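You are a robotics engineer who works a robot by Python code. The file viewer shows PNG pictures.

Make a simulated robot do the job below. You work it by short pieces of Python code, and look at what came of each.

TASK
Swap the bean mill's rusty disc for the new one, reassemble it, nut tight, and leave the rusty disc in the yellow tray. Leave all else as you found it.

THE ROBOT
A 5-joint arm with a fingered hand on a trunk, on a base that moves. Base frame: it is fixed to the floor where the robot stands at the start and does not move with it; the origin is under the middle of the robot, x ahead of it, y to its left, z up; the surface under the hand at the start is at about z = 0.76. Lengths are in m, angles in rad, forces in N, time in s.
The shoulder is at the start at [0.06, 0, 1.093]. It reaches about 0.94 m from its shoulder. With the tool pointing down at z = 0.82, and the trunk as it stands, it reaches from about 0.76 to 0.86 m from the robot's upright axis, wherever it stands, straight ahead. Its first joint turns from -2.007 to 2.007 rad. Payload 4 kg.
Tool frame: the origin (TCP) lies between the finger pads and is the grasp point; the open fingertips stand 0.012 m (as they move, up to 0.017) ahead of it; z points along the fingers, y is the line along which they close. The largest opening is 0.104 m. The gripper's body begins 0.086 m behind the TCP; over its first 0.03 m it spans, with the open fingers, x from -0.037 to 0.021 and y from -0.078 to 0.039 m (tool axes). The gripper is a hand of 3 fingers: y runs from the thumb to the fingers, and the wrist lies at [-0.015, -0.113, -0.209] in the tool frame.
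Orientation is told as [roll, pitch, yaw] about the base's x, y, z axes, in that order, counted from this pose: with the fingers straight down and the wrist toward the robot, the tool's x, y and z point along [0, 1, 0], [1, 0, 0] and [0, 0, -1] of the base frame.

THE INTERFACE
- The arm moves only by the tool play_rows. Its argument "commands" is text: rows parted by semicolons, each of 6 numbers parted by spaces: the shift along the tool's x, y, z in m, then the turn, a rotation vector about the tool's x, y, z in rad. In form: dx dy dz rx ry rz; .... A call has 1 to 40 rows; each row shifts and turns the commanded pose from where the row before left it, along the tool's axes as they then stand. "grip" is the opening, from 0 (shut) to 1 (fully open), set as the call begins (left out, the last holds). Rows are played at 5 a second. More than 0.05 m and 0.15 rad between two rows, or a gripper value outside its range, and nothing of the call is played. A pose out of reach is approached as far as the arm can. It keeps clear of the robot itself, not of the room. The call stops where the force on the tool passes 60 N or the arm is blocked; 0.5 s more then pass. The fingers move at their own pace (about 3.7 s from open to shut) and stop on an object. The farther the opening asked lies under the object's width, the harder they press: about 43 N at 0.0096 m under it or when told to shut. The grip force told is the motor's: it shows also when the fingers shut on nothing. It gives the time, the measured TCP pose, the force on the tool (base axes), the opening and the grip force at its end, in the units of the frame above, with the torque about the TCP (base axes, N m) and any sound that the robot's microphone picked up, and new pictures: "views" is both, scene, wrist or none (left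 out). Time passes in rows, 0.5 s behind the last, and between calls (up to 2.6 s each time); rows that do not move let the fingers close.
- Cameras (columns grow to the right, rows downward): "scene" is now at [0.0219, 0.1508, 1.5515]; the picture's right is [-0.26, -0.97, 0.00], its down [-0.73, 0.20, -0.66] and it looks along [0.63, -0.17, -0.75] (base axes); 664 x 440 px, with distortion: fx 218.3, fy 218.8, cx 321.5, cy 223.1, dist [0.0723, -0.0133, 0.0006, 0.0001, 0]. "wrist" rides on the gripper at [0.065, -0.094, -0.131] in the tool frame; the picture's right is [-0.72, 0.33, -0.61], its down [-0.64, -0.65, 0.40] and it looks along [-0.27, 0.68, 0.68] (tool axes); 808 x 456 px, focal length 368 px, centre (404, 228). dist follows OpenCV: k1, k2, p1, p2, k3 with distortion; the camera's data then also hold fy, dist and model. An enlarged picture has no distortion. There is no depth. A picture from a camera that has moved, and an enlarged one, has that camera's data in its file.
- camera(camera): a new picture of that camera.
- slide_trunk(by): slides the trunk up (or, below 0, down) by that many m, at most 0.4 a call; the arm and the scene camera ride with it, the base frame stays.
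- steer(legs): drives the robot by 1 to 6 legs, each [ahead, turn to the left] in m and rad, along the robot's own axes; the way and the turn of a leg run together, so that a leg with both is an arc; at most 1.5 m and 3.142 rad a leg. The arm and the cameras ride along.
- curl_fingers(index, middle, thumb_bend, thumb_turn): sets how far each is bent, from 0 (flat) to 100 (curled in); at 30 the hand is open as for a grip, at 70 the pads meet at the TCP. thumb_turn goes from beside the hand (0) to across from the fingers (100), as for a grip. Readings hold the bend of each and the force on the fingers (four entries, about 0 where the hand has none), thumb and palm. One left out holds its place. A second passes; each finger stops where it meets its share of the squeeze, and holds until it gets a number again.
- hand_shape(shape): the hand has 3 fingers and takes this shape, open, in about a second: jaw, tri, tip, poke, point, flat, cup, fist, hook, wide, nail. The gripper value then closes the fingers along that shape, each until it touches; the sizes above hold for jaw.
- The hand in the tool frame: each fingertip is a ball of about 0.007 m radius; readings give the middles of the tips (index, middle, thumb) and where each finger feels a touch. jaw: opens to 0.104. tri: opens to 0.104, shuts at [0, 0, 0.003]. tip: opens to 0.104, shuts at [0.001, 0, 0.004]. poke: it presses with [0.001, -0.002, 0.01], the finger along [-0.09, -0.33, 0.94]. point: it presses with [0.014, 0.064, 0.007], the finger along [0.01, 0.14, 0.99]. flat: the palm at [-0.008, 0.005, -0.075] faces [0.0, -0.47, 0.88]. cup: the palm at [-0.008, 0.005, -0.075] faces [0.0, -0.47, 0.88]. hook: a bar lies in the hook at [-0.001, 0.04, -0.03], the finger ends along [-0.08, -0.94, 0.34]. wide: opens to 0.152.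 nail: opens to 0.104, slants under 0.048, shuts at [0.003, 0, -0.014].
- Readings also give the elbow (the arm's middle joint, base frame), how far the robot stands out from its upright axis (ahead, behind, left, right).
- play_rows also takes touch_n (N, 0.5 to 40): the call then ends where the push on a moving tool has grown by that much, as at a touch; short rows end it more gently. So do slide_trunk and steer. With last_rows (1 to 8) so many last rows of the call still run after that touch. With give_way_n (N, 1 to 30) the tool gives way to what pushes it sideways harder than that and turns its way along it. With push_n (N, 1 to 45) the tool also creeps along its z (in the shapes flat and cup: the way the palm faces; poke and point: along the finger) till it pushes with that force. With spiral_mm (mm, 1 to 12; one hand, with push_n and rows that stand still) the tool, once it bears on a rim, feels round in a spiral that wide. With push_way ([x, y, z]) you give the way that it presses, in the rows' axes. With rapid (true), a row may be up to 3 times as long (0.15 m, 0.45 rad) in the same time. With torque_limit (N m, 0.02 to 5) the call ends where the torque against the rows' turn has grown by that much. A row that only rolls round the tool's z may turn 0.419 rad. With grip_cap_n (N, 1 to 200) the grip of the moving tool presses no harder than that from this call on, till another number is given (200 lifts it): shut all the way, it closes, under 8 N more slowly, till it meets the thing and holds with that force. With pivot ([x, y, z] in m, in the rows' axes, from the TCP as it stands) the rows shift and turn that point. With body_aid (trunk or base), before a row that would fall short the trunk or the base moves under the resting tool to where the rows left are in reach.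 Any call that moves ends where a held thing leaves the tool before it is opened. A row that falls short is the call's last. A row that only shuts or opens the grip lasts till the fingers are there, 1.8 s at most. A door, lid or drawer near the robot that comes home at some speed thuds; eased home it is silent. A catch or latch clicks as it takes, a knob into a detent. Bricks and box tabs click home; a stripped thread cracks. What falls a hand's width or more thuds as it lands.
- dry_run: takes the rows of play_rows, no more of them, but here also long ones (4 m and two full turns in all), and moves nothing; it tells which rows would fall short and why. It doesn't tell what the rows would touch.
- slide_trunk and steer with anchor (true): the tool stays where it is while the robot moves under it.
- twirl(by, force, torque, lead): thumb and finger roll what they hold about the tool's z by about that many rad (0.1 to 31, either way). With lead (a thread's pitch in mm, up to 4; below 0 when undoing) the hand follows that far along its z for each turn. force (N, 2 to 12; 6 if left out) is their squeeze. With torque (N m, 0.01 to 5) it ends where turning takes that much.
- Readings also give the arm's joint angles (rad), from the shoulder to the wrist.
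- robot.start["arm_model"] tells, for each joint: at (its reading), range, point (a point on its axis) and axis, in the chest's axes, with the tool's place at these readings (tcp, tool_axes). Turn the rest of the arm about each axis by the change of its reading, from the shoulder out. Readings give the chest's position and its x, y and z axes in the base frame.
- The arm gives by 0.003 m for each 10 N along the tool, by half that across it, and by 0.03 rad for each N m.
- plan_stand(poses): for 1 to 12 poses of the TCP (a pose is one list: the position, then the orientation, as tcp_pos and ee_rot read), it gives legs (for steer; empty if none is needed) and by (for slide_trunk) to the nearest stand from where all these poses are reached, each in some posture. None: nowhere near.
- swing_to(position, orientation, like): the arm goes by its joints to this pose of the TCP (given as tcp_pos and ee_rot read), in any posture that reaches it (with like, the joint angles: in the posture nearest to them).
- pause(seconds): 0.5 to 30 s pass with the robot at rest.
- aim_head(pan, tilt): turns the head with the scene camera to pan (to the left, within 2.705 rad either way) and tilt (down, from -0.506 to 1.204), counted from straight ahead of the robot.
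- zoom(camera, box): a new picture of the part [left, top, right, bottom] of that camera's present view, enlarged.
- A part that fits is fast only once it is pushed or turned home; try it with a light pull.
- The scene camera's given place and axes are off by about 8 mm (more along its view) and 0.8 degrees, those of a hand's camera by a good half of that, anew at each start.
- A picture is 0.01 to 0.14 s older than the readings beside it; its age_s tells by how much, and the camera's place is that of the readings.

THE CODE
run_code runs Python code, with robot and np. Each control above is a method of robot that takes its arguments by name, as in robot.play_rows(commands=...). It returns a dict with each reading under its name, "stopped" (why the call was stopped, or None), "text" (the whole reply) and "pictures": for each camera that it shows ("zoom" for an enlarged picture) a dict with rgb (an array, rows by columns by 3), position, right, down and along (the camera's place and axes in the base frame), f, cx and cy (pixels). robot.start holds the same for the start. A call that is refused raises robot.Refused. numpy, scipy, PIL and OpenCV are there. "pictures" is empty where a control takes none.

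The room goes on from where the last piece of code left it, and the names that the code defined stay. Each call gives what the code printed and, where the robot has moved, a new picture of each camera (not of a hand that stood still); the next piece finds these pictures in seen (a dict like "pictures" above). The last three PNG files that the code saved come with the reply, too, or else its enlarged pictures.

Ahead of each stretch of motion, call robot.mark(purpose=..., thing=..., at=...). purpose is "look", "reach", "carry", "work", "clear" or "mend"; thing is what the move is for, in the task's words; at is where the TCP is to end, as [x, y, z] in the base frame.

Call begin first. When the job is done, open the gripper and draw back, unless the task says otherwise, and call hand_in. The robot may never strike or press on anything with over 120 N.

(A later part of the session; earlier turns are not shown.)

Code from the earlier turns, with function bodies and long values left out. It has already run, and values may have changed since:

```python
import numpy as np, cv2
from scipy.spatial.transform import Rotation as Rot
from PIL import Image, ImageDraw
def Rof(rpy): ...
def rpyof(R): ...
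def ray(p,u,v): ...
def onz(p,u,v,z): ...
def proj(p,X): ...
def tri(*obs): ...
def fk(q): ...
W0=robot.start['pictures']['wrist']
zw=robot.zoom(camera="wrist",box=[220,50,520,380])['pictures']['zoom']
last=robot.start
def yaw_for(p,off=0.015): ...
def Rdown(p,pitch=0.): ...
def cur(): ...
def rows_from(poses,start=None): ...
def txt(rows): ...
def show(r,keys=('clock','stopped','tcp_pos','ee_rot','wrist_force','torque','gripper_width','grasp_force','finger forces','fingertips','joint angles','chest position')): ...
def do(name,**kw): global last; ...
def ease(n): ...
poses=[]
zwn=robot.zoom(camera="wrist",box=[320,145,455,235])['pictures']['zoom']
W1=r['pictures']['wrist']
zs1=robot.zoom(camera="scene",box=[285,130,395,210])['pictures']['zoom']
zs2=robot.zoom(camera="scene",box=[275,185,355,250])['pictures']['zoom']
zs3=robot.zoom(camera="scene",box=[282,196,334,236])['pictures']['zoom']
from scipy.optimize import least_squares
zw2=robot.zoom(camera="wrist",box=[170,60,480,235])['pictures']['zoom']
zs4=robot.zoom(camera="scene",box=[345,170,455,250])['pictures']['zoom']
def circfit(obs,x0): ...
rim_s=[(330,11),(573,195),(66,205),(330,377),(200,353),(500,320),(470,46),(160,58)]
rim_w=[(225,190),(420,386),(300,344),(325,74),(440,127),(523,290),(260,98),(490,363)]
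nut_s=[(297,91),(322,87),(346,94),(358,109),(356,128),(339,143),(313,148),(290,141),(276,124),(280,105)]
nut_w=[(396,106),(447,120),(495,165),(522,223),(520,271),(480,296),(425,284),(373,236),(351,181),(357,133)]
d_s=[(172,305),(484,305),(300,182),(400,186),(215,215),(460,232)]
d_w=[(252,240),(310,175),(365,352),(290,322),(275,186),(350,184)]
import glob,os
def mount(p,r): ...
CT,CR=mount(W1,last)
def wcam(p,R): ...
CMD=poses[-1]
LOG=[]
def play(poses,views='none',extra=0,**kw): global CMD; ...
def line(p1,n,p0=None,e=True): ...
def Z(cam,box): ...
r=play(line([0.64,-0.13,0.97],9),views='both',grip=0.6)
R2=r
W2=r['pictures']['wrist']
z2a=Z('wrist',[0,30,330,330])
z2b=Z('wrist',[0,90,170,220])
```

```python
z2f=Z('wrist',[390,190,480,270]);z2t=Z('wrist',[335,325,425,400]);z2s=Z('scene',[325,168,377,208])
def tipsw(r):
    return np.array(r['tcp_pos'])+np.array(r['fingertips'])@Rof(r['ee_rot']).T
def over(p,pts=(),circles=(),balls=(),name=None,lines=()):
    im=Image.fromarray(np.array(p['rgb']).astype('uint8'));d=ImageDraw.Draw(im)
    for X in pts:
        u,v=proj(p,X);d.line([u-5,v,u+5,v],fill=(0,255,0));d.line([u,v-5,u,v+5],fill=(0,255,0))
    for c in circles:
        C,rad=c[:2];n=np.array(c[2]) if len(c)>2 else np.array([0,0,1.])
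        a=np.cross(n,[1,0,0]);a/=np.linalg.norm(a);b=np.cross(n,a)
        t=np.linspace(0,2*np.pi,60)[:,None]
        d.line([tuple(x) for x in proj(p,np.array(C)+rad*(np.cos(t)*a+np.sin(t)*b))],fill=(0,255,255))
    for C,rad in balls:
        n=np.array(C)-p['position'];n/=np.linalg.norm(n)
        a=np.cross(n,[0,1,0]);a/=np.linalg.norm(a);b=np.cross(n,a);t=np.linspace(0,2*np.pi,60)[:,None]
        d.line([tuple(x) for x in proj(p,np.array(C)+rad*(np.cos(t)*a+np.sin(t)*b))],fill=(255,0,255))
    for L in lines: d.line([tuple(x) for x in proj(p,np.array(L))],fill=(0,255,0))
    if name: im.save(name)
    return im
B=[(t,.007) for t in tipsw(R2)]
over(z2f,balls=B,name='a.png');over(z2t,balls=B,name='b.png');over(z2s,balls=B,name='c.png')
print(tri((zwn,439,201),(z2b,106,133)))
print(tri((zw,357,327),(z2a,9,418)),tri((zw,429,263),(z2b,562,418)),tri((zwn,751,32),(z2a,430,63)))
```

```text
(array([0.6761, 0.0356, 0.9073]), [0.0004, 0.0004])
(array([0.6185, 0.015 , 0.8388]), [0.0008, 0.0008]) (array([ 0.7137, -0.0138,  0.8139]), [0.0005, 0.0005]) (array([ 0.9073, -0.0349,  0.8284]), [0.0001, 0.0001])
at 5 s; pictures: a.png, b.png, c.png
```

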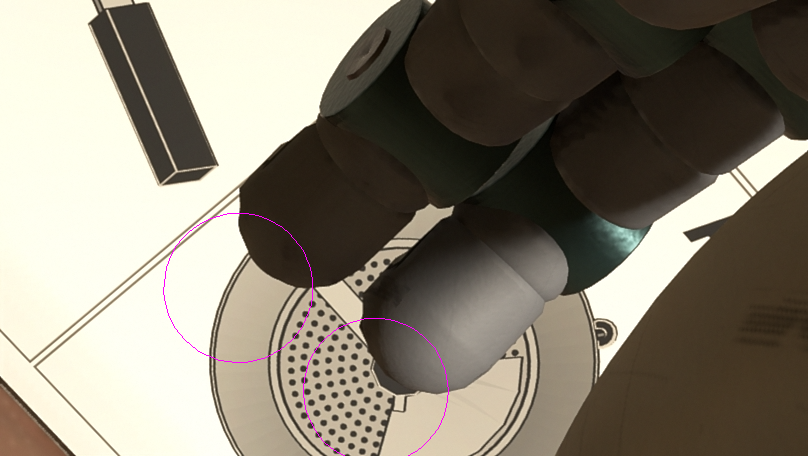

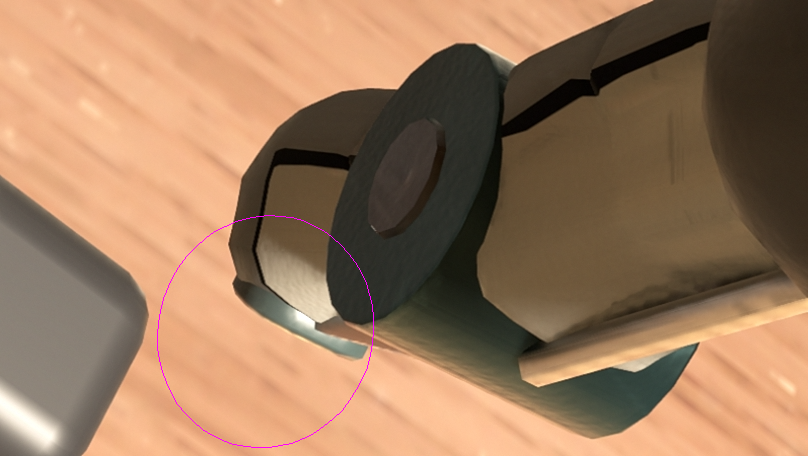

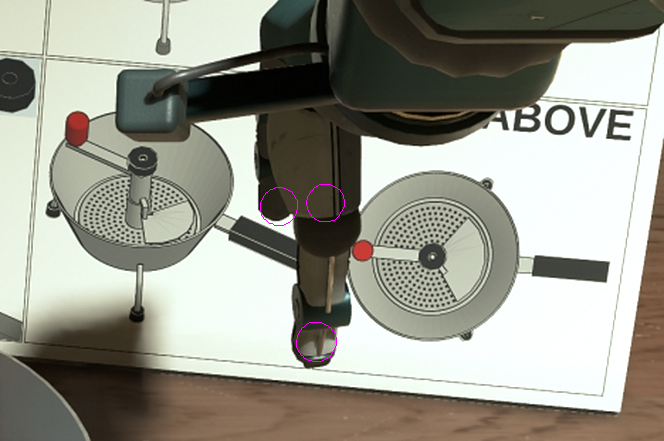

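```python
def iswrist(p): return p['position'][2]<1.3
CAL=np.zeros(12)
def cor(p,cal=None):
    cal=CAL if cal is None else cal
    c=cal[:6] if iswrist(p) else cal[6:]
    M=np.array([p['right'],p['down'],p['along']]).T
    q=dict(p);q['position']=np.array(p['position'])+M@c[:3]
    M=M@Rot.from_rotvec(c[3:]).as_matrix();q['right'],q['down'],q['along']=M.T
    return q
PTS={
'nut':[(zwn,439,201),(z2b,106,133),(zs3,317,116)],
'bl_hi':[(zw,357,327),(z2a,9,418),(zs3,408,338)],
'bl_lo':[(z2b,562,418),(zs3,420,197),(zw,429,263)],
'sh_br':[(W0,546,392),(zw2,212,157),(zs4,214,194),(z2s,622,411)],
'sh_bl':[(z2a,278,54),(zs2,201,88)],
'p4nut':[(zwn,751,32),(z2a,430,63),(zs1,170,300)],
'p4arrow':[(zwn,649,102),(z2a,400,98),(zs2,301,42)],
'p5nut':[(z2a,573,173),(z2s,143,157)],
'p6nut':[(W1,189,16),(z2s,432,257)],
'tray':[(W0,627,375),(zw2,535,45),(zs4,342,54)],
'knob':[(zs2,141,148),(zw,342,63)],
'foot':[(zs2,354,401),(zw,270,418)],
'spotA':[(zs4,180,219),(zw2,117,173),(W2,343,297)],
'spotB':[(zs4,311,257),(zw2,345,352)],
'spotC':[(zs4,205,328),(zw2,35,436)],
'spotD':[(zs4,296,354),(W1,255,271)],
'knot':[(zs2,524,136),(z2a,521,407),(W1,92,86)],
}
ONT=['spotA','spotB','spotC','spotD','knot']
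CT=np.array([0.065,-0.0935,-0.1312]);CR=Rot.from_matrix([mount(W0,robot.start)[1],CR,mount(W2,R2)[1]]).mean().as_matrix()
def toolof(p):
    M=np.array([p['right'],p['down'],p['along']]).T;R=M@CR.T;return np.array(p['position'])-R@CT,R
t2,Rr2=toolof(W2);T2=t2+np.array(R2['fingertips'])@Rr2.T
t0,Rr0=toolof(W0);T0=t0+np.array(robot.start['fingertips'])@Rr0.T
KN=[(z2f,312,213,T2[0],.0015),(z2f,436,320,T2[1],.0015),(z2t,345,230,T2[2],.002),(z2s,314,346,T2[2],.0015)]
def ba():
    names=list(PTS)
    x0=np.r_[CAL,0.76,np.concatenate([tri(*PTS[n])[0] for n in names])]
    def err(p,u,v,X,cal):
        q=cor(p,cal);d=(X-q['position'])@q['along'];return (proj(q,X)-[u,v])/p['f'],d
    def res(x):
        cal=x[:12];o=[cal/np.array([.0045,.0045,.006,.007,.007,.007,.008,.008,.012,.013,.013,.013]),[(x[12]-.76)/.005]]
        for i,n in enumerate(names):
            X=x[13+3*i:16+3*i]
            for p,u,v in PTS[n]:
                e,d=err(p,u,v,X,cal);s=np.hypot(1.2/p['f'],np.hypot(.0005/d,.0015) if iswrist(p) else .0003);o.append(e/s)
            if n in ONT:o.append([(X[2]-x[12])/.0002])
        for p,u,v,X,s in KN:
            e,d=err(p,u,v,X,cal);o.append(e*d/s)
        return np.concatenate(o)
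    s=least_squares(res,x0,x_scale=.01,loss='soft_l1');sd=np.sqrt(np.diag(np.linalg.inv(s.jac.T@s.jac)))
    print('cost',s.cost,len(s.fun),np.abs(s.fun).max());print(s.x[:13]);print(sd[:13])
    for i,n in enumerate(names):print(n,s.x[13+3*i:16+3*i],sd[13+3*i:16+3*i])
    print(s.fun[-2*len(KN):])
    return s.x[:12]
K_=KN;KN=[];ba();KN=K_
CAL=ba()
```

```text
code13:52: RuntimeWarning: invalid value encountered in sqrt
  s=least_squares(res,x0,x_scale=.01,loss='soft_l1');sd=np.sqrt(np.diag(np.linalg.inv(s.jac.T@s.jac)))
cost 155.5086584866368 106 51.40249074626913
[-0.0013  0.0014 -0.0061 -0.0037  0.0021 -0.0032 -0.0013 -0.0024  0.0018  0.0036  0.0054 -0.0031  0.7593]
[0.0034 0.0035 0.004  0.0044 0.005  0.0042 0.0046 0.005  0.0046 0.005  0.0047 0.0045 0.0045]
nut [0.6688 0.0364 0.9121] [0.0039 0.0036 0.0045]
bl_hi [0.612  0.0161 0.8419] [0.0035 0.0033 0.0044]
bl_lo [ 0.707  -0.0125  0.8168] [0.0041 0.0036 0.0049]
sh_br [ 0.7276 -0.3398  0.7706] [0.0057 0.0054 0.0059]
sh_bl [0.8946 0.0515 0.7651] [0.0065 0.0045 0.0063]
p4nut [ 0.8978 -0.0335  0.8331] [0.0065 0.0045 0.0059]
p4arrow [ 0.8846 -0.0281  0.8029] [0.0064 0.0044 0.0061]
p5nut [-389207.1349  137886.5402  324435.72  ] [nan nan nan]
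p6nut [ 0.7963 -0.2654  0.823 ] [0.0072 0.0053 0.0064]
tray [ 0.8763 -0.5512  0.7788] [0.0079 0.0082 0.0071]
knob [0.6905 0.1156 0.9099] [0.007  0.0038 0.0066]
foot [0.5702 0.0129 0.7697] [0.0046 0.0035 0.0067]
spotA [ 0.7162 -0.3021  0.7593] [0.0057 0.0048 0.0045]
spotB [ 0.6409 -0.3976  0.7593] [0.0051 0.0051 0.0045]
spotC [ 0.5889 -0.2697  0.7593] [0.0045 0.0041 0.0045]
spotD [ 0.5437 -0.3326  0.7593] [0.0042 0.0043 0.0045]
knot [ 0.7344 -0.1953  0.7593] [0.0066 0.0044 0.0045]
[-0.2986  0.3091 -1.0133 -0.5298  0.3044 -0.4568 -0.1677 -0.3011  0.1482  0.2779  0.4159 -0.2369 -0.1398  1.1128  0.0305  0.0725 -0.0208 -0.476
  0.5912 -0.5897  0.4541  0.0519 -0.0683 -0.0108 -0.3283 -0.0109  0.1124  0.0974 -0.3731 -0.7693  0.0937 -0.2827  0.5458  0.1675  0.3303 -0.3068
  0.0319 -0.1094 -0.3733  0.0274 -0.0681  0.0247  0.0603 -0.0636 -0.3178  0.0976 -0.0349  0.3     0.2618 -0.24   -0.2196 -0.0737 -0.1125  0.4892
 -0.0263  0.7406  0.3599 -0.1531  0.0326 -0.4103  0.6734  0.0374 -0.3132  0.1865 -0.3277 -0.4179 -0.1767  0.5421  0.1988  0.0254 -0.0588 -0.0706
  0.0183 -0.2984  0.1426  0.3626  0.1699 -0.9295 -0.414  -0.1549 -0.0346 51.4025 31.9252 -0.0734  0.2109 -0.1348 -0.2123  0.0263 -0.0058 -0.607
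  0.2899  0.3987  0.0017  0.0339  0.0836 -0.2274 -0.1613  0.2048 -0.0138 34.5264 32.1274 -0.8008 -4.2911  0.1719 -1.3229  0.0534]
cost 158.06282856040528 114 51.41608561267224
[-0.0051  0.0051 -0.004  -0.0035  0.0006 -0.0046 -0.0001  0.0007  0.0074  0.0017  0.0044 -0.0047  0.7576]
[0.0013 0.0013 0.003  0.004  0.0046 0.003  0.004  0.0042 0.0027 0.0047 0.0044 0.0029 0.004 ]
nut [0.6659 0.0366 0.9073] [0.0025 0.0015 0.0029]
bl_hi [0.6092 0.0164 0.8377] [0.0022 0.0014 0.003 ]
bl_lo [ 0.704  -0.012   0.8122] [0.0027 0.0016 0.0035]
sh_br [ 0.724  -0.3371  0.7672] [0.0042 0.0036 0.0049]
sh_bl [0.8907 0.0522 0.7605] [0.0051 0.0023 0.005 ]
p4nut [ 0.8941 -0.0326  0.8282] [0.005  0.0023 0.0045]
p4arrow [ 0.881  -0.0272  0.7981] [0.0049 0.0023 0.0047]
p5nut [-149283.6173   52634.4636  124855.8675] [nan nan nan]
p6nut [ 0.7922 -0.2629  0.8193] [0.0054 0.0036 0.0053]
tray [ 0.8726 -0.5473  0.7747] [0.0063 0.006  0.0059]
knob [0.6877 0.1156 0.9048] [0.0062 0.0015 0.0056]
foot [0.567  0.0134 0.7666] [0.0034 0.0018 0.0057]
spotA [ 0.7113 -0.299   0.7575] [0.0037 0.0031 0.004 ]
spotB [ 0.6368 -0.3937  0.7575] [0.003  0.0035 0.004 ]
spotC [ 0.5852 -0.2672  0.7576] [0.0026 0.0026 0.004 ]
spotD [ 0.5405 -0.3296  0.7575] [0.0025 0.0029 0.004 ]
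knot [ 0.7292 -0.1933  0.7576] [0.0049 0.0027 0.004 ]
[-0.7364  0.9692 -0.2174  0.7403  0.4386 -0.3411 -0.4704 -0.9604]
at 5 s; pictures: none, as the robot has not moved
```

```python
PTS.pop('p5nut');PTS['spotA']=PTS['spotA'][:2]
CAL=np.zeros(12);CAL=ba()
def cf(obs,x0): return circfit([(cor(p),pts) for p,pts in obs],x0)
rim_2=[(368,260),(300,92),(200,25),(340,358),(270,425)]
print('rim',cf([(zs3,rim_s),(zw,rim_w),(z2a,rim_2)],[.68,.03,.86,.1]))
nut_2=[(31,26),(144,36),(235,79),(277,142),(257,204),(182,240),(67,238)]
print('nut',cf([(zs3,nut_s),(zwn,nut_w),(z2b,nut_2)],[.68,.03,.89,.016]))
print('nutbot',cf([(zwn,[(306,173),(299,226),(322,281),(377,329),(431,338)]),(z2b,[(79,292),(187,292),(259,254)]),(zs3,[(291,166),(315,174),(340,168)])],[.68,.03,.89,.016]))
print('disc',cf([(zs3,d_s),(zw,d_w),(z2b,[(277,181),(400,230),(500,305),(560,390)])],[.68,.03,.80,.06]))
print('dischub top',cf([(zs3,[(290,232),(298,247),(320,253)]),(z2b,[(20,355),(40,403),(90,430),(200,421),(240,390),(250,357)])],[.67,.036,.84,.014]))
```

```text
cost 73.95771453734902 108 35.88280179709739
[-0.0046  0.0057 -0.0021 -0.0031 -0.0011 -0.0039 -0.0023 -0.0005  0.0089  0.0004  0.0071 -0.0054  0.7592]
[0.0013 0.0013 0.0028 0.004  0.0049 0.0029 0.0044 0.0044 0.003  0.0049 0.0049 0.0029 0.0036]
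nut [0.667  0.0359 0.9057] [0.0023 0.0014 0.0027]
bl_hi [0.6101 0.0157 0.8363] [0.0021 0.0013 0.0028]
bl_lo [ 0.7048 -0.0127  0.8108] [0.0025 0.0016 0.0033]
sh_br [ 0.7256 -0.3389  0.7649] [0.0043 0.0036 0.0049]
sh_bl [0.8902 0.0512 0.7602] [0.005  0.0023 0.005 ]
p4nut [ 0.8954 -0.0334  0.8263] [0.0049 0.0022 0.0043]
p4arrow [ 0.8821 -0.028   0.7963] [0.0047 0.0022 0.0045]
p6nut [ 0.7927 -0.2639  0.8182] [0.0051 0.0034 0.005 ]
tray [ 0.8762 -0.551   0.7707] [0.0066 0.006  0.0059]
knob [0.689  0.115  0.9032] [0.0061 0.0015 0.0054]
foot [0.568  0.0126 0.765 ] [0.0033 0.0017 0.0056]
spotA [ 0.709  -0.2992  0.7592] [0.0033 0.003  0.0036]
spotB [ 0.6354 -0.393   0.7592] [0.0028 0.0033 0.0036]
spotC [ 0.5842 -0.2673  0.7592] [0.0024 0.0024 0.0036]
spotD [ 0.5396 -0.3292  0.7592] [0.0023 0.0027 0.0036]
knot [ 0.7269 -0.1938  0.7592] [0.0038 0.0025 0.0036]
[-0.7767  0.6676 -0.1702  0.4986  0.2592 -0.2287 -0.4266 -0.9632]
rim (array([0.674 , 0.0346, 0.8627, 0.1002]), np.float64(0.00871380734821911))
nut (array([0.6678, 0.0359, 0.9046, 0.016 ]), np.float64(0.0007330629881906921))
nutbot (array([0.6677, 0.0361, 0.8912, 0.016 ]), np.float64(0.000558816641918895))
disc (array([0.6674, 0.0356, 0.805 , 0.0641]), np.float64(0.004545839929417712))
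dischub top (array([0.6673, 0.0363, 0.8434, 0.013 ]), np.float64(0.00034852191486936523))
at 5 s; pictures: none, as the robot has not moved
```

```python
for n in PTS: print(n,tri(*[(cor(p),u,v) for p,u,v in PTS[n]])[1])
PTS['knot']=[(z2a,521,407),(W1,92,86)]
CAL=ba()
AX=np.array([0.6675,0.036])
r=do('hand_shape',shape='tip');show(r,('gripper_width','fingertips','bend'))
def spline(pts,n,Rf=None):
    from scipy.interpolate import PchipInterpolator
    P=np.array([CMD[0]]+[np.array(p,float) for p in pts]);s=np.r_[0,np.cumsum(np.linalg.norm(np.diff(P,axis=0),axis=1))]
    f=PchipInterpolator(s/s[-1],P)
    return [(f(t),Rdown(f(t)) if Rf is None else Rf(f(t),t)) for t in ease(n)]
r=play(spline([[0.664,0.0,0.953],[*AX,0.928]],8),views='both',grip=0.52);show(r)
R3=r;S3=r['pictures']['scene'];W3=r['pictures']['wrist']
z3=Z('wrist',[300,200,500,380]);z3s=Z('scene',[282,186,334,226])
over(cor(z3),circles=[([*AX,.905],.016),([*AX,.891],.016),([*AX,.905],.0045)],balls=[(t,.007) for t in tipsw(r)],name='a.png')
over(cor(z3s),circles=[([*AX,.905],.016),([*AX,.891],.016)],balls=[(t,.007) for t in tipsw(r)],name='b.png')
```

```text
nut [0.0005, 0.0001, 0.0006]
bl_hi [0.0004, 0.0003, 0.0003]
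bl_lo [0.0001, 0.0005, 0.0004]
sh_br [0.0007, 0.0008, 0.0006, 0.0005]
sh_bl [0.0004, 0.0004]
p4nut [0.0003, 0.0002, 0.0001]
p4arrow [0.0002, 0.0002, 0.0003]
p6nut [0.0005, 0.0005]
tray [0.001, 0.0002, 0.0009]
knob [0.0001, 0.0001]
foot [0.0004, 0.0004]
spotA [0.0002, 0.0002]
spotB [0.0001, 0.0001]
spotC [0.0001, 0.0001]
spotD [0.0, 0.0]
knot [0.0301, 0.0114, 0.0195]
cost 6.009319110572515 106 1.2389379374697425
[-0.0048  0.0056 -0.002  -0.0032  0.0001 -0.0036 -0.0028  0.0004  0.0091  0.0015  0.0077 -0.0051  0.7588]
[0.0013 0.0013 0.0028 0.004  0.0048 0.0029 0.0044 0.0044 0.003  0.0048 0.0049 0.0028 0.0035]
nut [0.6673 0.0358 0.9056] [0.0023 0.0014 0.0027]
bl_hi [0.6104 0.0156 0.8363] [0.0021 0.0013 0.0028]
bl_lo [ 0.7051 -0.0129  0.8109] [0.0025 0.0016 0.0032]
sh_br [ 0.7259 -0.3392  0.7649] [0.0042 0.0035 0.0048]
sh_bl [0.8908 0.0509 0.7601] [0.005  0.0023 0.0049]
p4nut [ 0.8957 -0.0337  0.8265] [0.0049 0.0022 0.0043]
p4arrow [ 0.8824 -0.0283  0.7965] [0.0047 0.0022 0.0045]
p6nut [ 0.7938 -0.2646  0.8176] [0.005  0.0034 0.0049]
tray [ 0.8762 -0.5515  0.7711] [0.0066 0.006  0.0059]
knob [0.6894 0.1149 0.903 ] [0.0061 0.0015 0.0054]
foot [0.5682 0.0126 0.7653] [0.0033 0.0017 0.0056]
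spotA [ 0.7097 -0.2998  0.7588] [0.0031 0.0029 0.0035]
spotB [ 0.6359 -0.3936  0.7588] [0.0026 0.0032 0.0035]
spotC [ 0.5846 -0.2678  0.7588] [0.0023 0.0024 0.0035]
spotD [ 0.5401 -0.3297  0.7588] [0.0022 0.0027 0.0035]
knot [ 0.7254 -0.1948  0.7588] [0.0028 0.0025 0.0035]
[-0.7888  0.7083 -0.1809  0.5393  0.2823 -0.1654 -0.405  -0.9077]
gripper_width 0.0981
fingertips [[-0.0003, 0.0573, 0.0035], [-0.0089, -0.0027, -0.0421], [0.0005, -0.0592, 0.0017]]
bend [31.0, 90.0, 33.0, 97.0]
clock 8.3
stopped None
tcp_pos [0.6697, 0.0354, 0.9264]
ee_rot [0.0, 0.001, 0.034]
wrist_force [0.0, 0.7, 0.3]
torque [-0.01, -0.03, 0.02]
gripper_width 0.0523
grasp_force 0.2
finger forces [0.0, 0.1, 0.1, 0.1, 0.0, 0.1]
fingertips [[0.0, 0.0332, 0.0036], [-0.0089, -0.0039, -0.0469], [-0.0002, -0.0345, 0.0033]]
joint angles [-0.033, 0.578, 0.0, 1.766, 0.0, 0.154, 0.0]
chest position [0.0001, 0.0002, 1.0911]
at 8 s; pictures: scene, wrist, a.png, b.png
```

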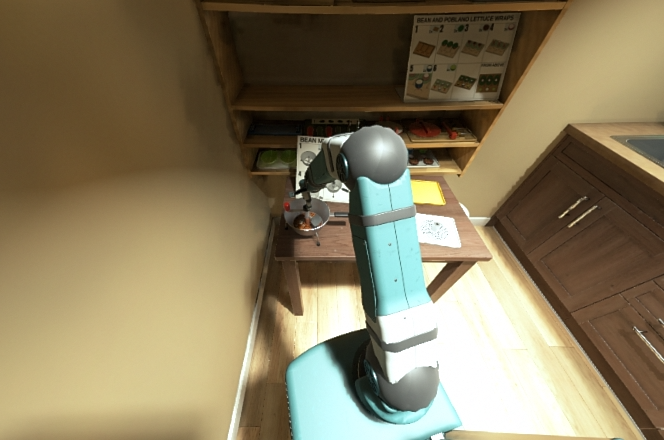

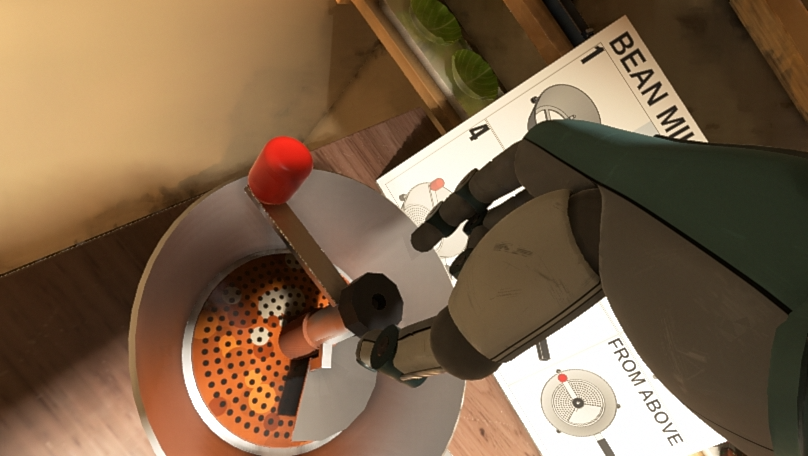

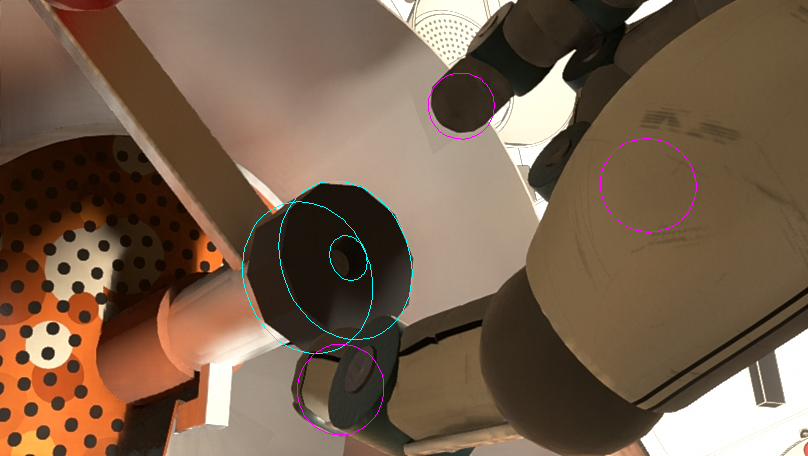

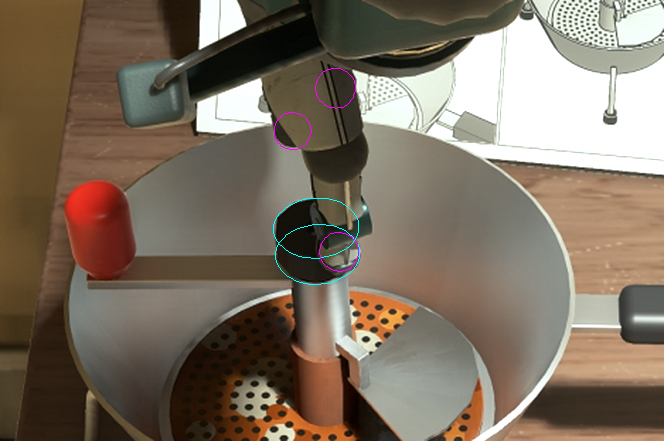

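```python
print(toolof(W1)[0],toolof(W2)[0],toolof(W3)[0],toolof(W0)[0])
for rr in LOG: print(fk(rr['joint angles'])[0]+rr['chest position'],rr['tcp_pos'])
z3d=Z('scene',[400,172,480,252])
z3k=Z('wrist',[215,125,400,320])
z3b=Z('wrist',[170,240,420,456])
```

```text
[ 0.4537 -0.3157  0.9934] [ 0.6413 -0.1304  0.9706] [0.6698 0.0354 0.9269] [0.5634 0.0181 0.9543]
[ 0.641  -0.1301  0.9685] [0.6412, -0.1295, 0.9701]
[0.6689 0.0353 0.9246] [0.6697, 0.0354, 0.9264]
at 8 s; pictures: 037_zoom.png, 038_zoom.png, 039_zoom.png
```

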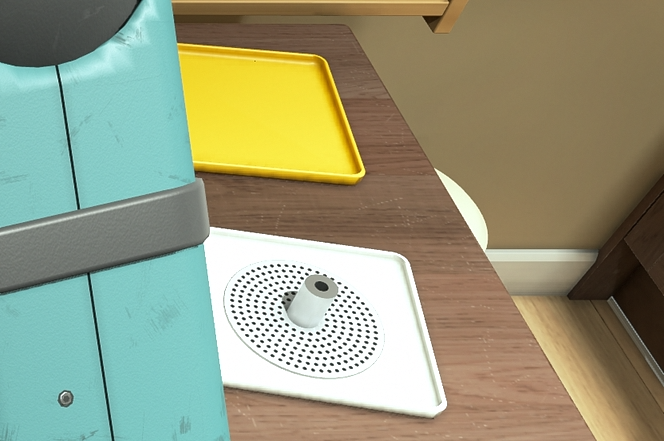

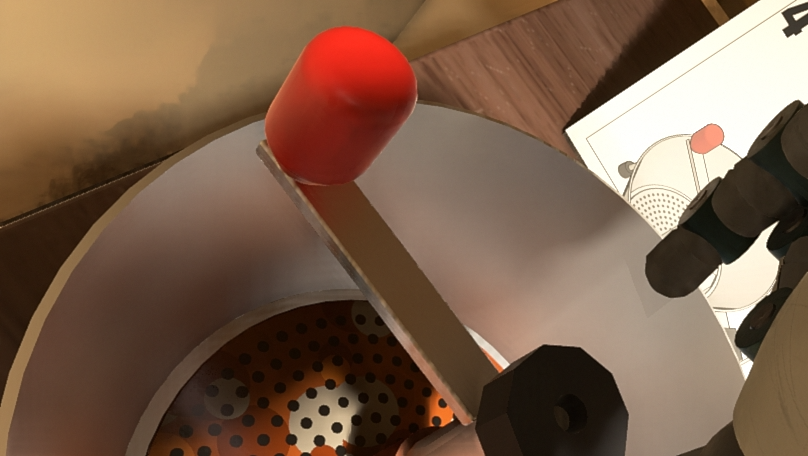

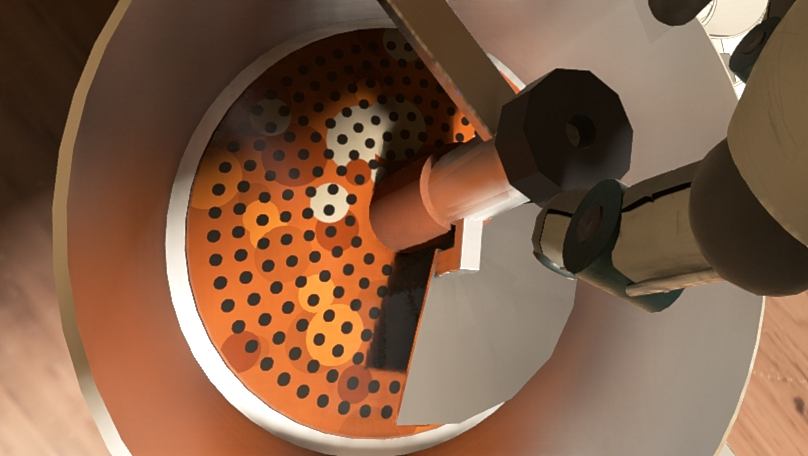

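```python
CMD=(CMD[0]+[0.002,-0.0002,-0.001],CMD[1])
r=play(line([*AX,0.9025],5),views='none',grip=0.40);show(r)
robot.mark(purpose="work",thing="nut",at=[*AX,0.905])
r=do('twirl',by=-6.3,force=9,lead=-1.5);print(r['text'])
z4=Z('wrist',[320,210,500,370]);z4s=Z('scene',[282,190,334,230])
over(cor(z4),circles=[([*AX,.905],.016),([*AX,.891],.016),([*AX,.905],.0045),([*AX,.8434],.013)],balls=[(t,.007) for t in tipsw(r)],name='a.png')
over(cor(z4s),circles=[([*AX,.905],.016),([*AX,.891],.016),([*AX,.8434],.013)],balls=[(t,.007) for t in tipsw(r)],name='b.png')
```

```text
clock 9.9
stopped None
tcp_pos [0.6669, 0.0354, 0.9038]
ee_rot [0.0, -0.001, 0.034]
wrist_force [0.0, -0.8, -0.3]
torque [-0.01, 0.01, 0.0]
gripper_width 0.0423
grasp_force 0.1
finger forces [0.0, 0.1, 0.0, 0.0, 0.0, 0.1]
fingertips [[0.0004, 0.0284, 0.0048], [-0.0089, -0.0039, -0.0469], [-0.0002, -0.0297, 0.0032]]
joint angles [-0.033, 0.616, 0.0, 1.782, 0.0, 0.099, -0.002]
chest position [-0.0001, 0.0002, 1.0911]
clock: 12.1
tcp_pos: [0.6666, 0.0353, 0.9037]
ee_rot: [0.0, -0.001, 0.034]
wrist_force: [-0.3, -0.9, 0.5]
mean force: [-0.61, -0.85, 0.21]
torque: [0.0, -0.02, -0.04]
gripper_width: 0.0263
grasp_force: 7.7
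shape: tip
bend: [60.0, 100.0, 59.0, 100.0]
finger forces: [5.9, 0.1, 0.0, 0.1, 6.3, 0.0]
fingertips: [[0.0003, 0.019, 0.004], [-0.0099, -0.0028, -0.057], [-0.0004, -0.0226, 0.0025]]
touch: [[0.0022, 0.0148, 0.0042], -, [0.0013, -0.0166, 0.0027]]
joint angles: [-0.033, 0.616, 0.0, 1.782, 0.0, 0.098, -0.002]
elbow: [0.2838, 0.0048, 1.3493]
trunk travel left (down, up): [-0.606, 0.384]
robot x, y, heading: [-0.0037, -0.0002, 0.001]
stands out: [0.711, 0.286, 0.326, 0.326]
chest position: [-0.0001, 0.0001, 1.0911]
chest axes: [[1.0, 0.0, 0.0], [0.0, 1.0, 0.0001], [0.0, -0.0001, 1.0]]
head pan, tilt: [-0.264, 0.855]
fingers rolled: 0.0
strokes: 0
stopped: the wrist has no room to roll
at 12 s; pictures: scene, wrist, a.png, b.png
```

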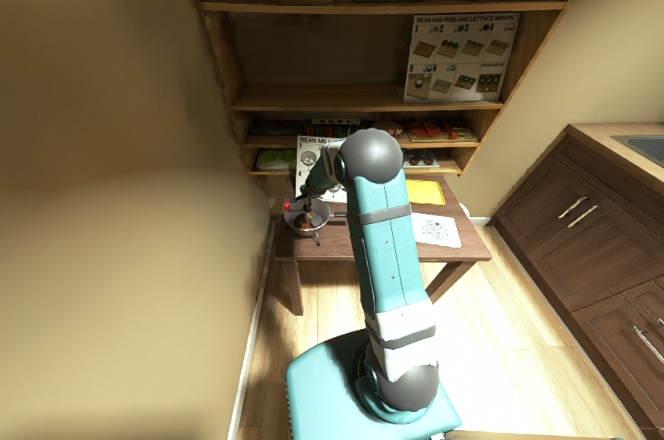

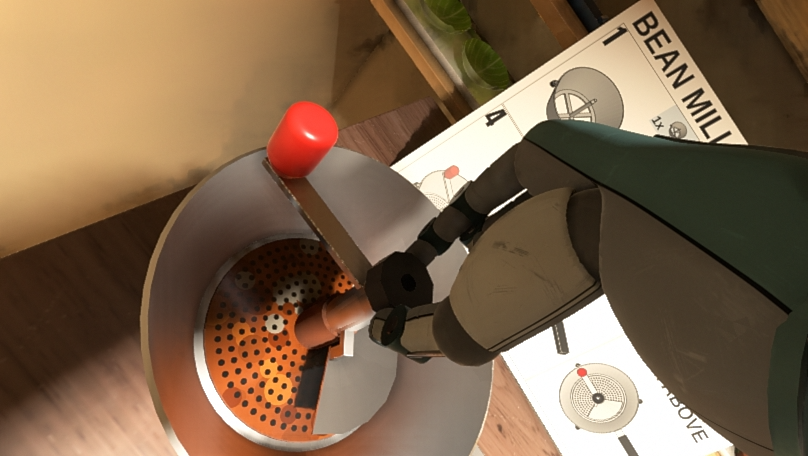

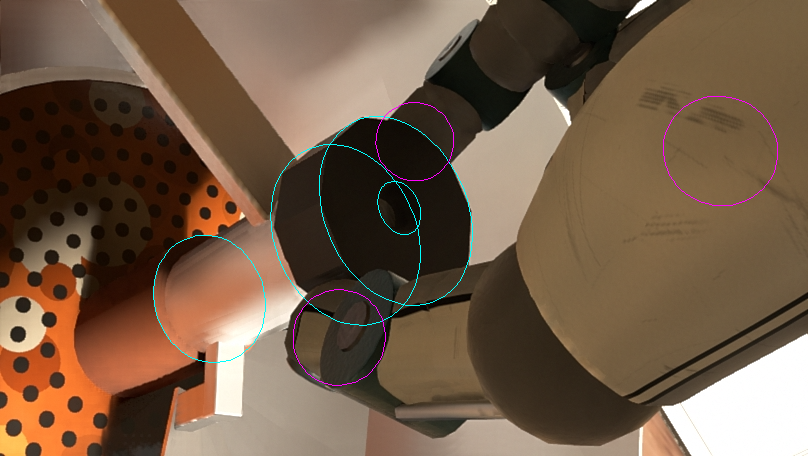

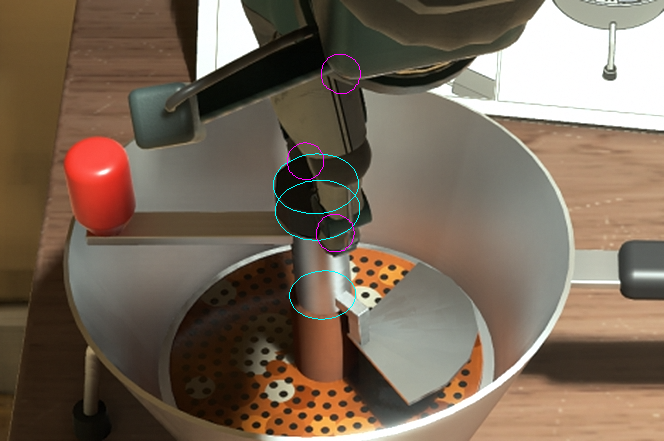

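```python
r=do('twirl',by=-1.5,force=10);print(r['text'])
z5=Z('wrist',[320,210,500,370]);z5s=Z('scene',[282,190,334,230])
def bright(p,g=0.55):
    q=dict(p);q['rgb']=(255*(np.array(p['rgb'])/255.)**g).astype('uint8');return q
over(bright(z4),name='a0.png');over(bright(z5),name='a.png');over(bright(z5s),name='b.png')
```

```text
clock: 19.0
tcp_pos: [0.668, 0.0357, 0.9025]
ee_rot: [-0.002, 0.002, 0.036]
wrist_force: [0.0, 0.6, -0.2]
torque: [0.02, -0.01, 0.01]
gripper_width: 0.0363
grasp_force: 0.0
shape: tip
bend: [57.0, 95.0, 56.0, 100.0]
finger forces: [0.0, 0.0, 0.0, 0.1, 0.4, 0.0]
fingertips: [[0.0025, 0.0244, 0.0043], [-0.0083, -0.0046, -0.0493], [-0.0016, -0.0263, 0.0038]]
touch: [-, -, [0.0021, -0.0204, 0.0029]]
joint angles: [-0.033, 0.616, 0.0, 1.782, 0.0, 0.099, 0.0]
elbow: [0.2849, 0.0052, 1.3471]
trunk travel left (down, up): [-0.606, 0.384]
robot x, y, heading: [-0.0037, -0.0002, 0.001]
stands out: [0.714, 0.286, 0.326, 0.326]
chest position: [-0.0001, 0.0002, 1.0911]
chest axes: [[1.0, 0.0004, 0.0], [-0.0004, 1.0, -0.0001], [0.0, 0.0001, 1.0]]
head pan, tilt: [-0.264, 0.855]
fingers rolled: -1.658
strokes: 3
at 19 s; pictures: scene, wrist, a0.png, a.png, b.png
```

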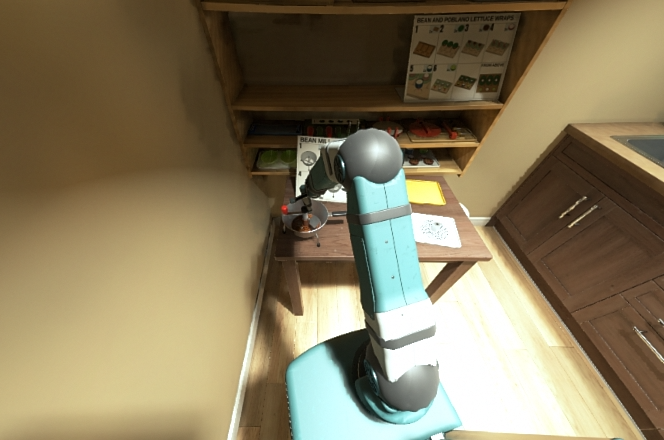

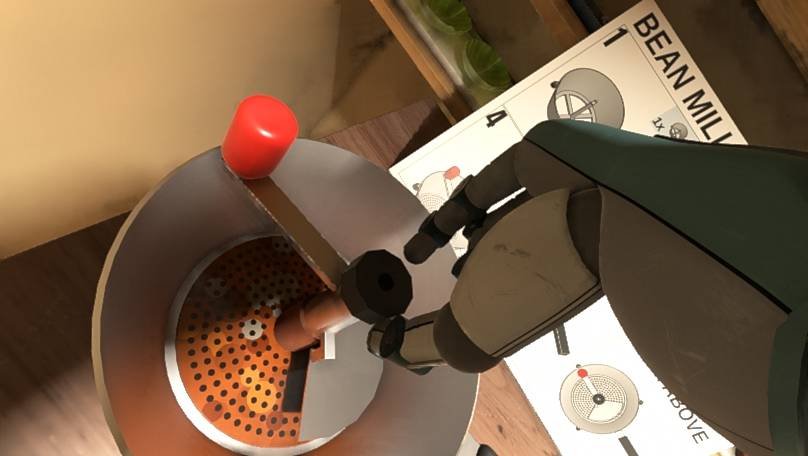

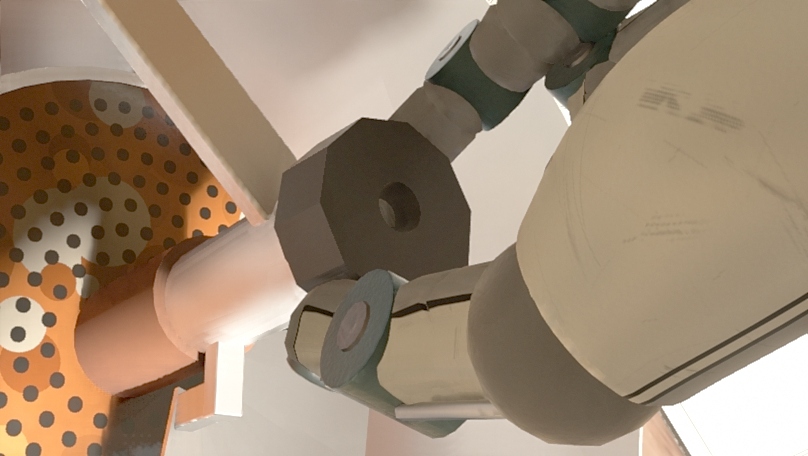

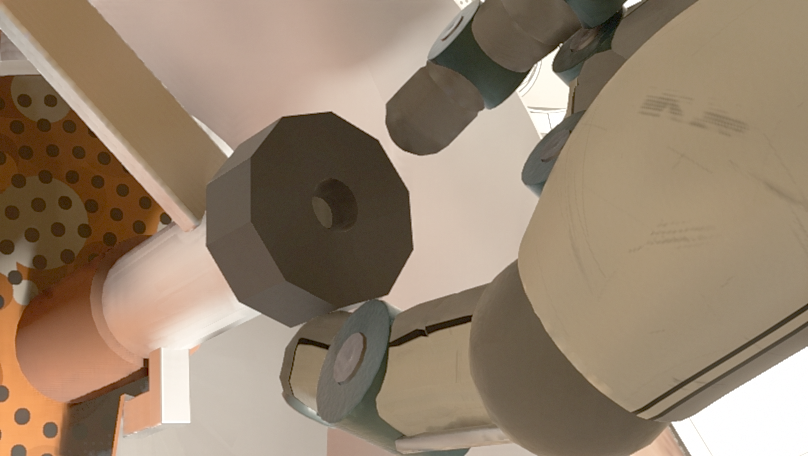

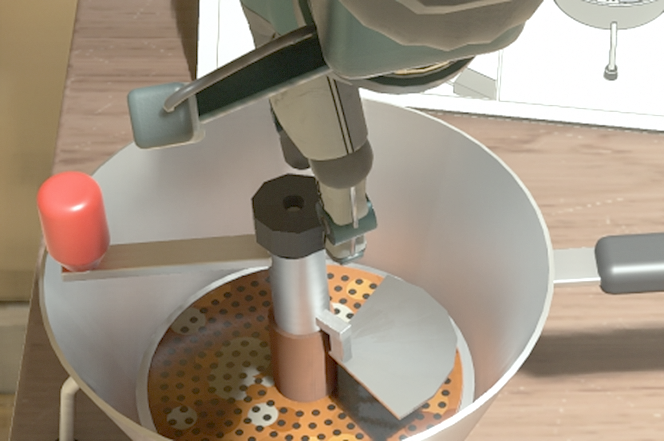

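```python
R5=last
z5b=Z('scene',[275,185,355,250]);z5n=Z('wrist',[330,240,440,325]);z5sn=Z('scene',[292,200,318,222])
over(bright(z5n),name='a.png');over(bright(z5sn),name='b.png');over(z5b,name='c.png')
def polar(p,pts,z,c):
    X=np.array([onz(cor(p),u,v,z) for u,v in pts])[:,:2]-c
    return np.round(np.degrees(np.arctan2(X[:,1],X[:,0]))%36,1)
n5w=[(281,116),(331,111),(378,141),(408,191),(413,248),(388,293),(334,309),(280,281),(249,219),(251,156)]
n5s=[(265,182),(287,174),(311,176),(252,200),(256,219),(275,231),(301,234)]
x,e=cf([(z5,n5w),(z5s,n5s)],[.66,.04,.905,.016]);print(x,e)
print(polar(z5,n5w,x[2],x[:2]),polar(z5s,n5s,x[2],x[:2]))
print(polar(zwn,nut_w,.9046,[.6678,.0359]),polar(zs3,nut_s,.9046,[.6678,.0359]))
```

```text
[0.6568 0.0477 0.9072 0.0158] 0.0009258471255053462
[32.8 32.4 31.9 32.  31.9 31.1 26.6 28.  29.4 30.5] [27.4 30.6 34.3 30.5 33.4 34.6 35.5]
[20.2 21.  19.5 17.9 20.7 17.1 16.  15.6 20.1 23.4] [13.6 16.3 18.1 21.3 20.3 19.4 18.5 19.1 14.6 12.4]
at 19 s; pictures: a.png, b.png, c.png
```

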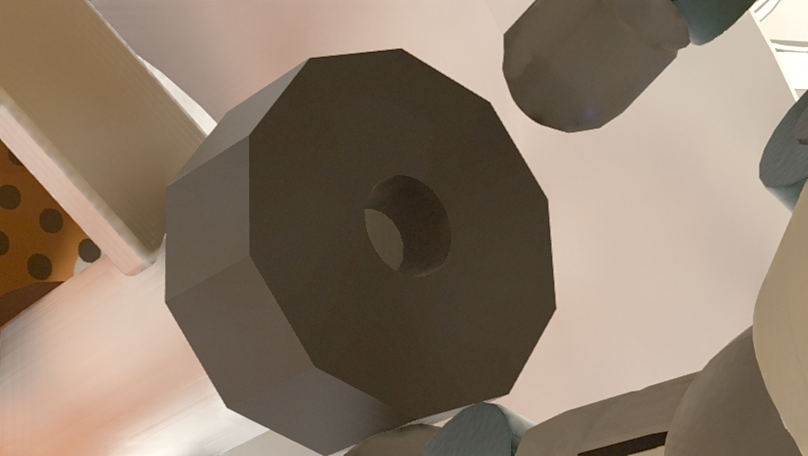

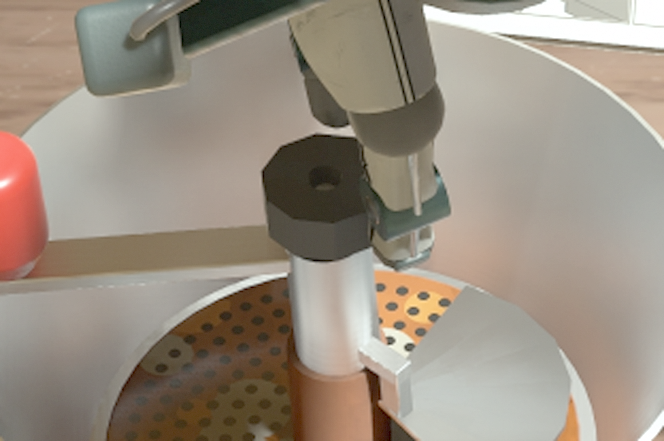

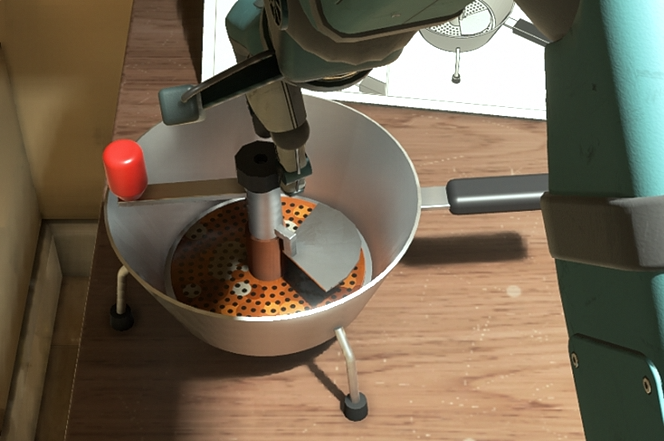

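```python
z5h=Z('wrist',[365,268,408,298])
def crop(p,box,s,g=.5):
    q=dict(p);im=Image.fromarray(np.array(p['rgb']).astype('uint8')).crop(box);im=im.resize((im.width*s,im.height*s),Image.BICUBIC)
    q['rgb']=(255*(np.array(im)/255.)**g).astype('uint8');q['f']=p['f']*s;q['cx']=(p['cx']-box[0]+.5)*s-.5;q['cy']=(p['cy']-box[1]+.5)*s-.5;return q
def holes(p,C,name,ds=(0,.002,.003,.004,.005),rr=.004):
    over(cor(p),circles=[(np.array(C)-[0,0,d],rr) for d in ds],name=name)
c4=crop(z4,(360,170,440,245),8,.45);c5=crop(z5n,(330,150,490,300),4,.45)
holes(c4,onz(cor(z4),399.5,207,.905),'a.png',(0,.004));holes(c5,onz(cor(z5n),408,226,.905),'b.png',(0,.004))
c2=crop(z2b,(30,80,190,200),4,.7);holes(c2,onz(cor(z2b),106,133,.905),'c.png',(0,.004))
print(onz(cor(z4),399.5,207,.905),onz(cor(z5n),408,226,.905))
print([onz(cor(zs2),*uv,.765) for uv in [(354,401),(136,292)]],[onz(cor(z5b),*uv,.765) for uv in [(355,407),(121,317)]],onz(cor(z5b),85,317,.76))
```

```text
[0.6676 0.0361 0.905 ] [0.6583 0.0471 0.905 ]
[array([0.5684, 0.0122, 0.765 ]), array([0.6944, 0.1328, 0.765 ])] [array([0.5637, 0.013 , 0.765 ]), array([0.6753, 0.1462, 0.765 ])] [0.6856 0.1697 0.76  ]
at 19 s; pictures: a.png, b.png, c.png
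```

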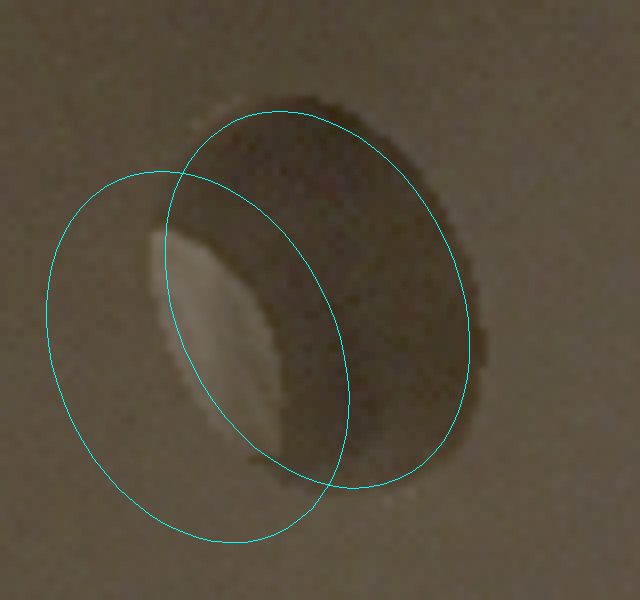

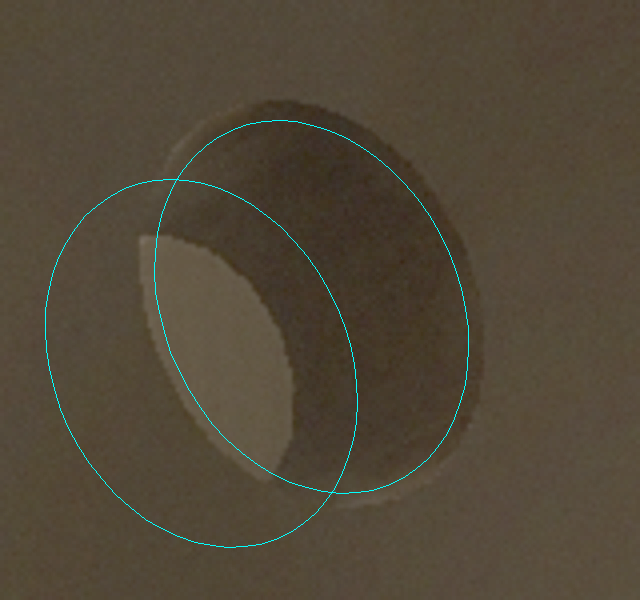

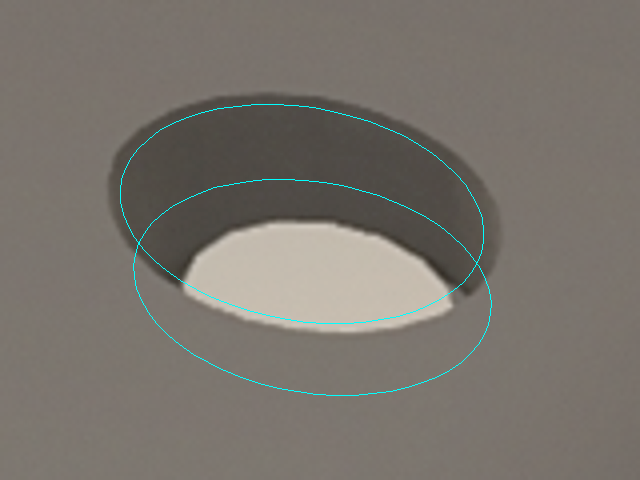

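```python
CH=np.array([0,0.0002,1.0911+0.002])
Q=np.array(last['joint angles']);IDX=[0,1,3,5,6]
def solve(fun,q0=None):
    q0=np.array(Q if q0 is None else q0)
    def f(x):
        q=q0.copy();q[IDX]=x;p,R=fk(q);return fun(p+CH,R,q)
    s=least_squares(f,q0[IDX]);q=q0.copy();q[IDX]=s.x;p,R=fk(q)
    assert np.abs(s.fun).max()<2e-4,s.fun
    return p+CH,Rot.from_matrix(R).as_matrix(),q
PIN=np.array([0,0.0003,0.0035])
def rock(C,psi):
    a=yaw_for(C)+psi;y=np.array([np.cos(a),np.sin(a),0])
    return solve(lambda p,R,q:np.r_[p+R@PIN-C,(R[:,1]-y)*.1])
AX=np.array([0.6573,0.0471])
for ps in [-.7,-.6,-.5,-.4,-.2,0,.2,.4,.5,.6,.7]:
    p,R,q=rock(np.r_[AX,.899],ps);print(ps,p,rpyof(R),q)
C=np.r_[AX,.899]
P=[rock(CMD[0]+CMD[1]@PIN+(C-CMD[0]-CMD[1]@PIN)*min(1,s*1.6),-.45*s)[:2] for s in ease(7)]
P2=[rock(C,-.45+.9*s)[:2] for s in ease(11)]
rows=rows_from(P+P2,CMD);print(np.linalg.norm(np.array(rows)[:,3:],axis=1))
print(robot.dry_run(commands=txt(rows))['text'])
```

```text
-0.7 [0.6558 0.0456 0.9018] [ 0.6264 -0.     -0.6465] [-0.0147  0.589   0.      2.047   0.     -0.3616  0.877 ]
-0.6 [0.6562 0.0458 0.9021] [ 0.4977 -0.     -0.5465] [-0.0182  0.5797  0.      1.99    0.     -0.2211  0.7343]
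-0.5 [0.6565 0.046  0.9022] [ 0.3919 -0.     -0.4465] [-0.0226  0.5797  0.      1.9416  0.     -0.1203  0.6016]
-0.4 [0.6567 0.0462 0.9023] [ 0.3005 -0.     -0.3465] [-0.0277  0.5835  0.      1.9016  0.     -0.0466  0.4753]
-0.2 [0.6569 0.0467 0.9025] [ 0.1424 -0.     -0.1465] [-0.0396  0.5932  0.      1.845   0.      0.0443  0.2338]
0 [0.657  0.0471 0.9025] [-0.0001 -0.      0.0535] [-0.0534  0.5988  0.      1.8181  0.      0.0789 -0.0003]
0.2 [0.6569 0.0475 0.9025] [-0.1416 -0.      0.2535] [-0.0683  0.5974  0.      1.8208  0.      0.0646 -0.2327]
0.4 [0.6566 0.0479 0.9023] [-0.296  -0.      0.4535] [-0.0841  0.5886  0.      1.8556  0.     -0.0041 -0.4692]
0.5 [0.6564 0.0481 0.9022] [-0.3839 -0.      0.5535] [-0.0922  0.5825  0.      1.8867  0.     -0.0646 -0.5913]
0.6 [0.6561 0.0482 0.9021] [-0.4839 -0.      0.6535] [-0.1004  0.5768  0.      1.9282  0.     -0.149  -0.718 ]
0.7 [0.6557 0.0483 0.9019] [-0.6025 -0.      0.7535] [-0.1087  0.5748  0.      1.9813  0.     -0.2671 -0.8521]
[0.052  0.0752 0.0896 0.0956 0.096  0.0839 0.0597 0.0686 0.0905 0.1063 0.1168 0.1227 0.1246 0.1225 0.1162 0.1054 0.0895 0.0676]
every row is in reach
fingertips at the last pose, as now bent (base frame): [[0.676, 0.059, 0.899], [0.648, 0.053, 0.953], [0.633, 0.031, 0.901]]
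at 19 s; pictures: scene, wrist
```

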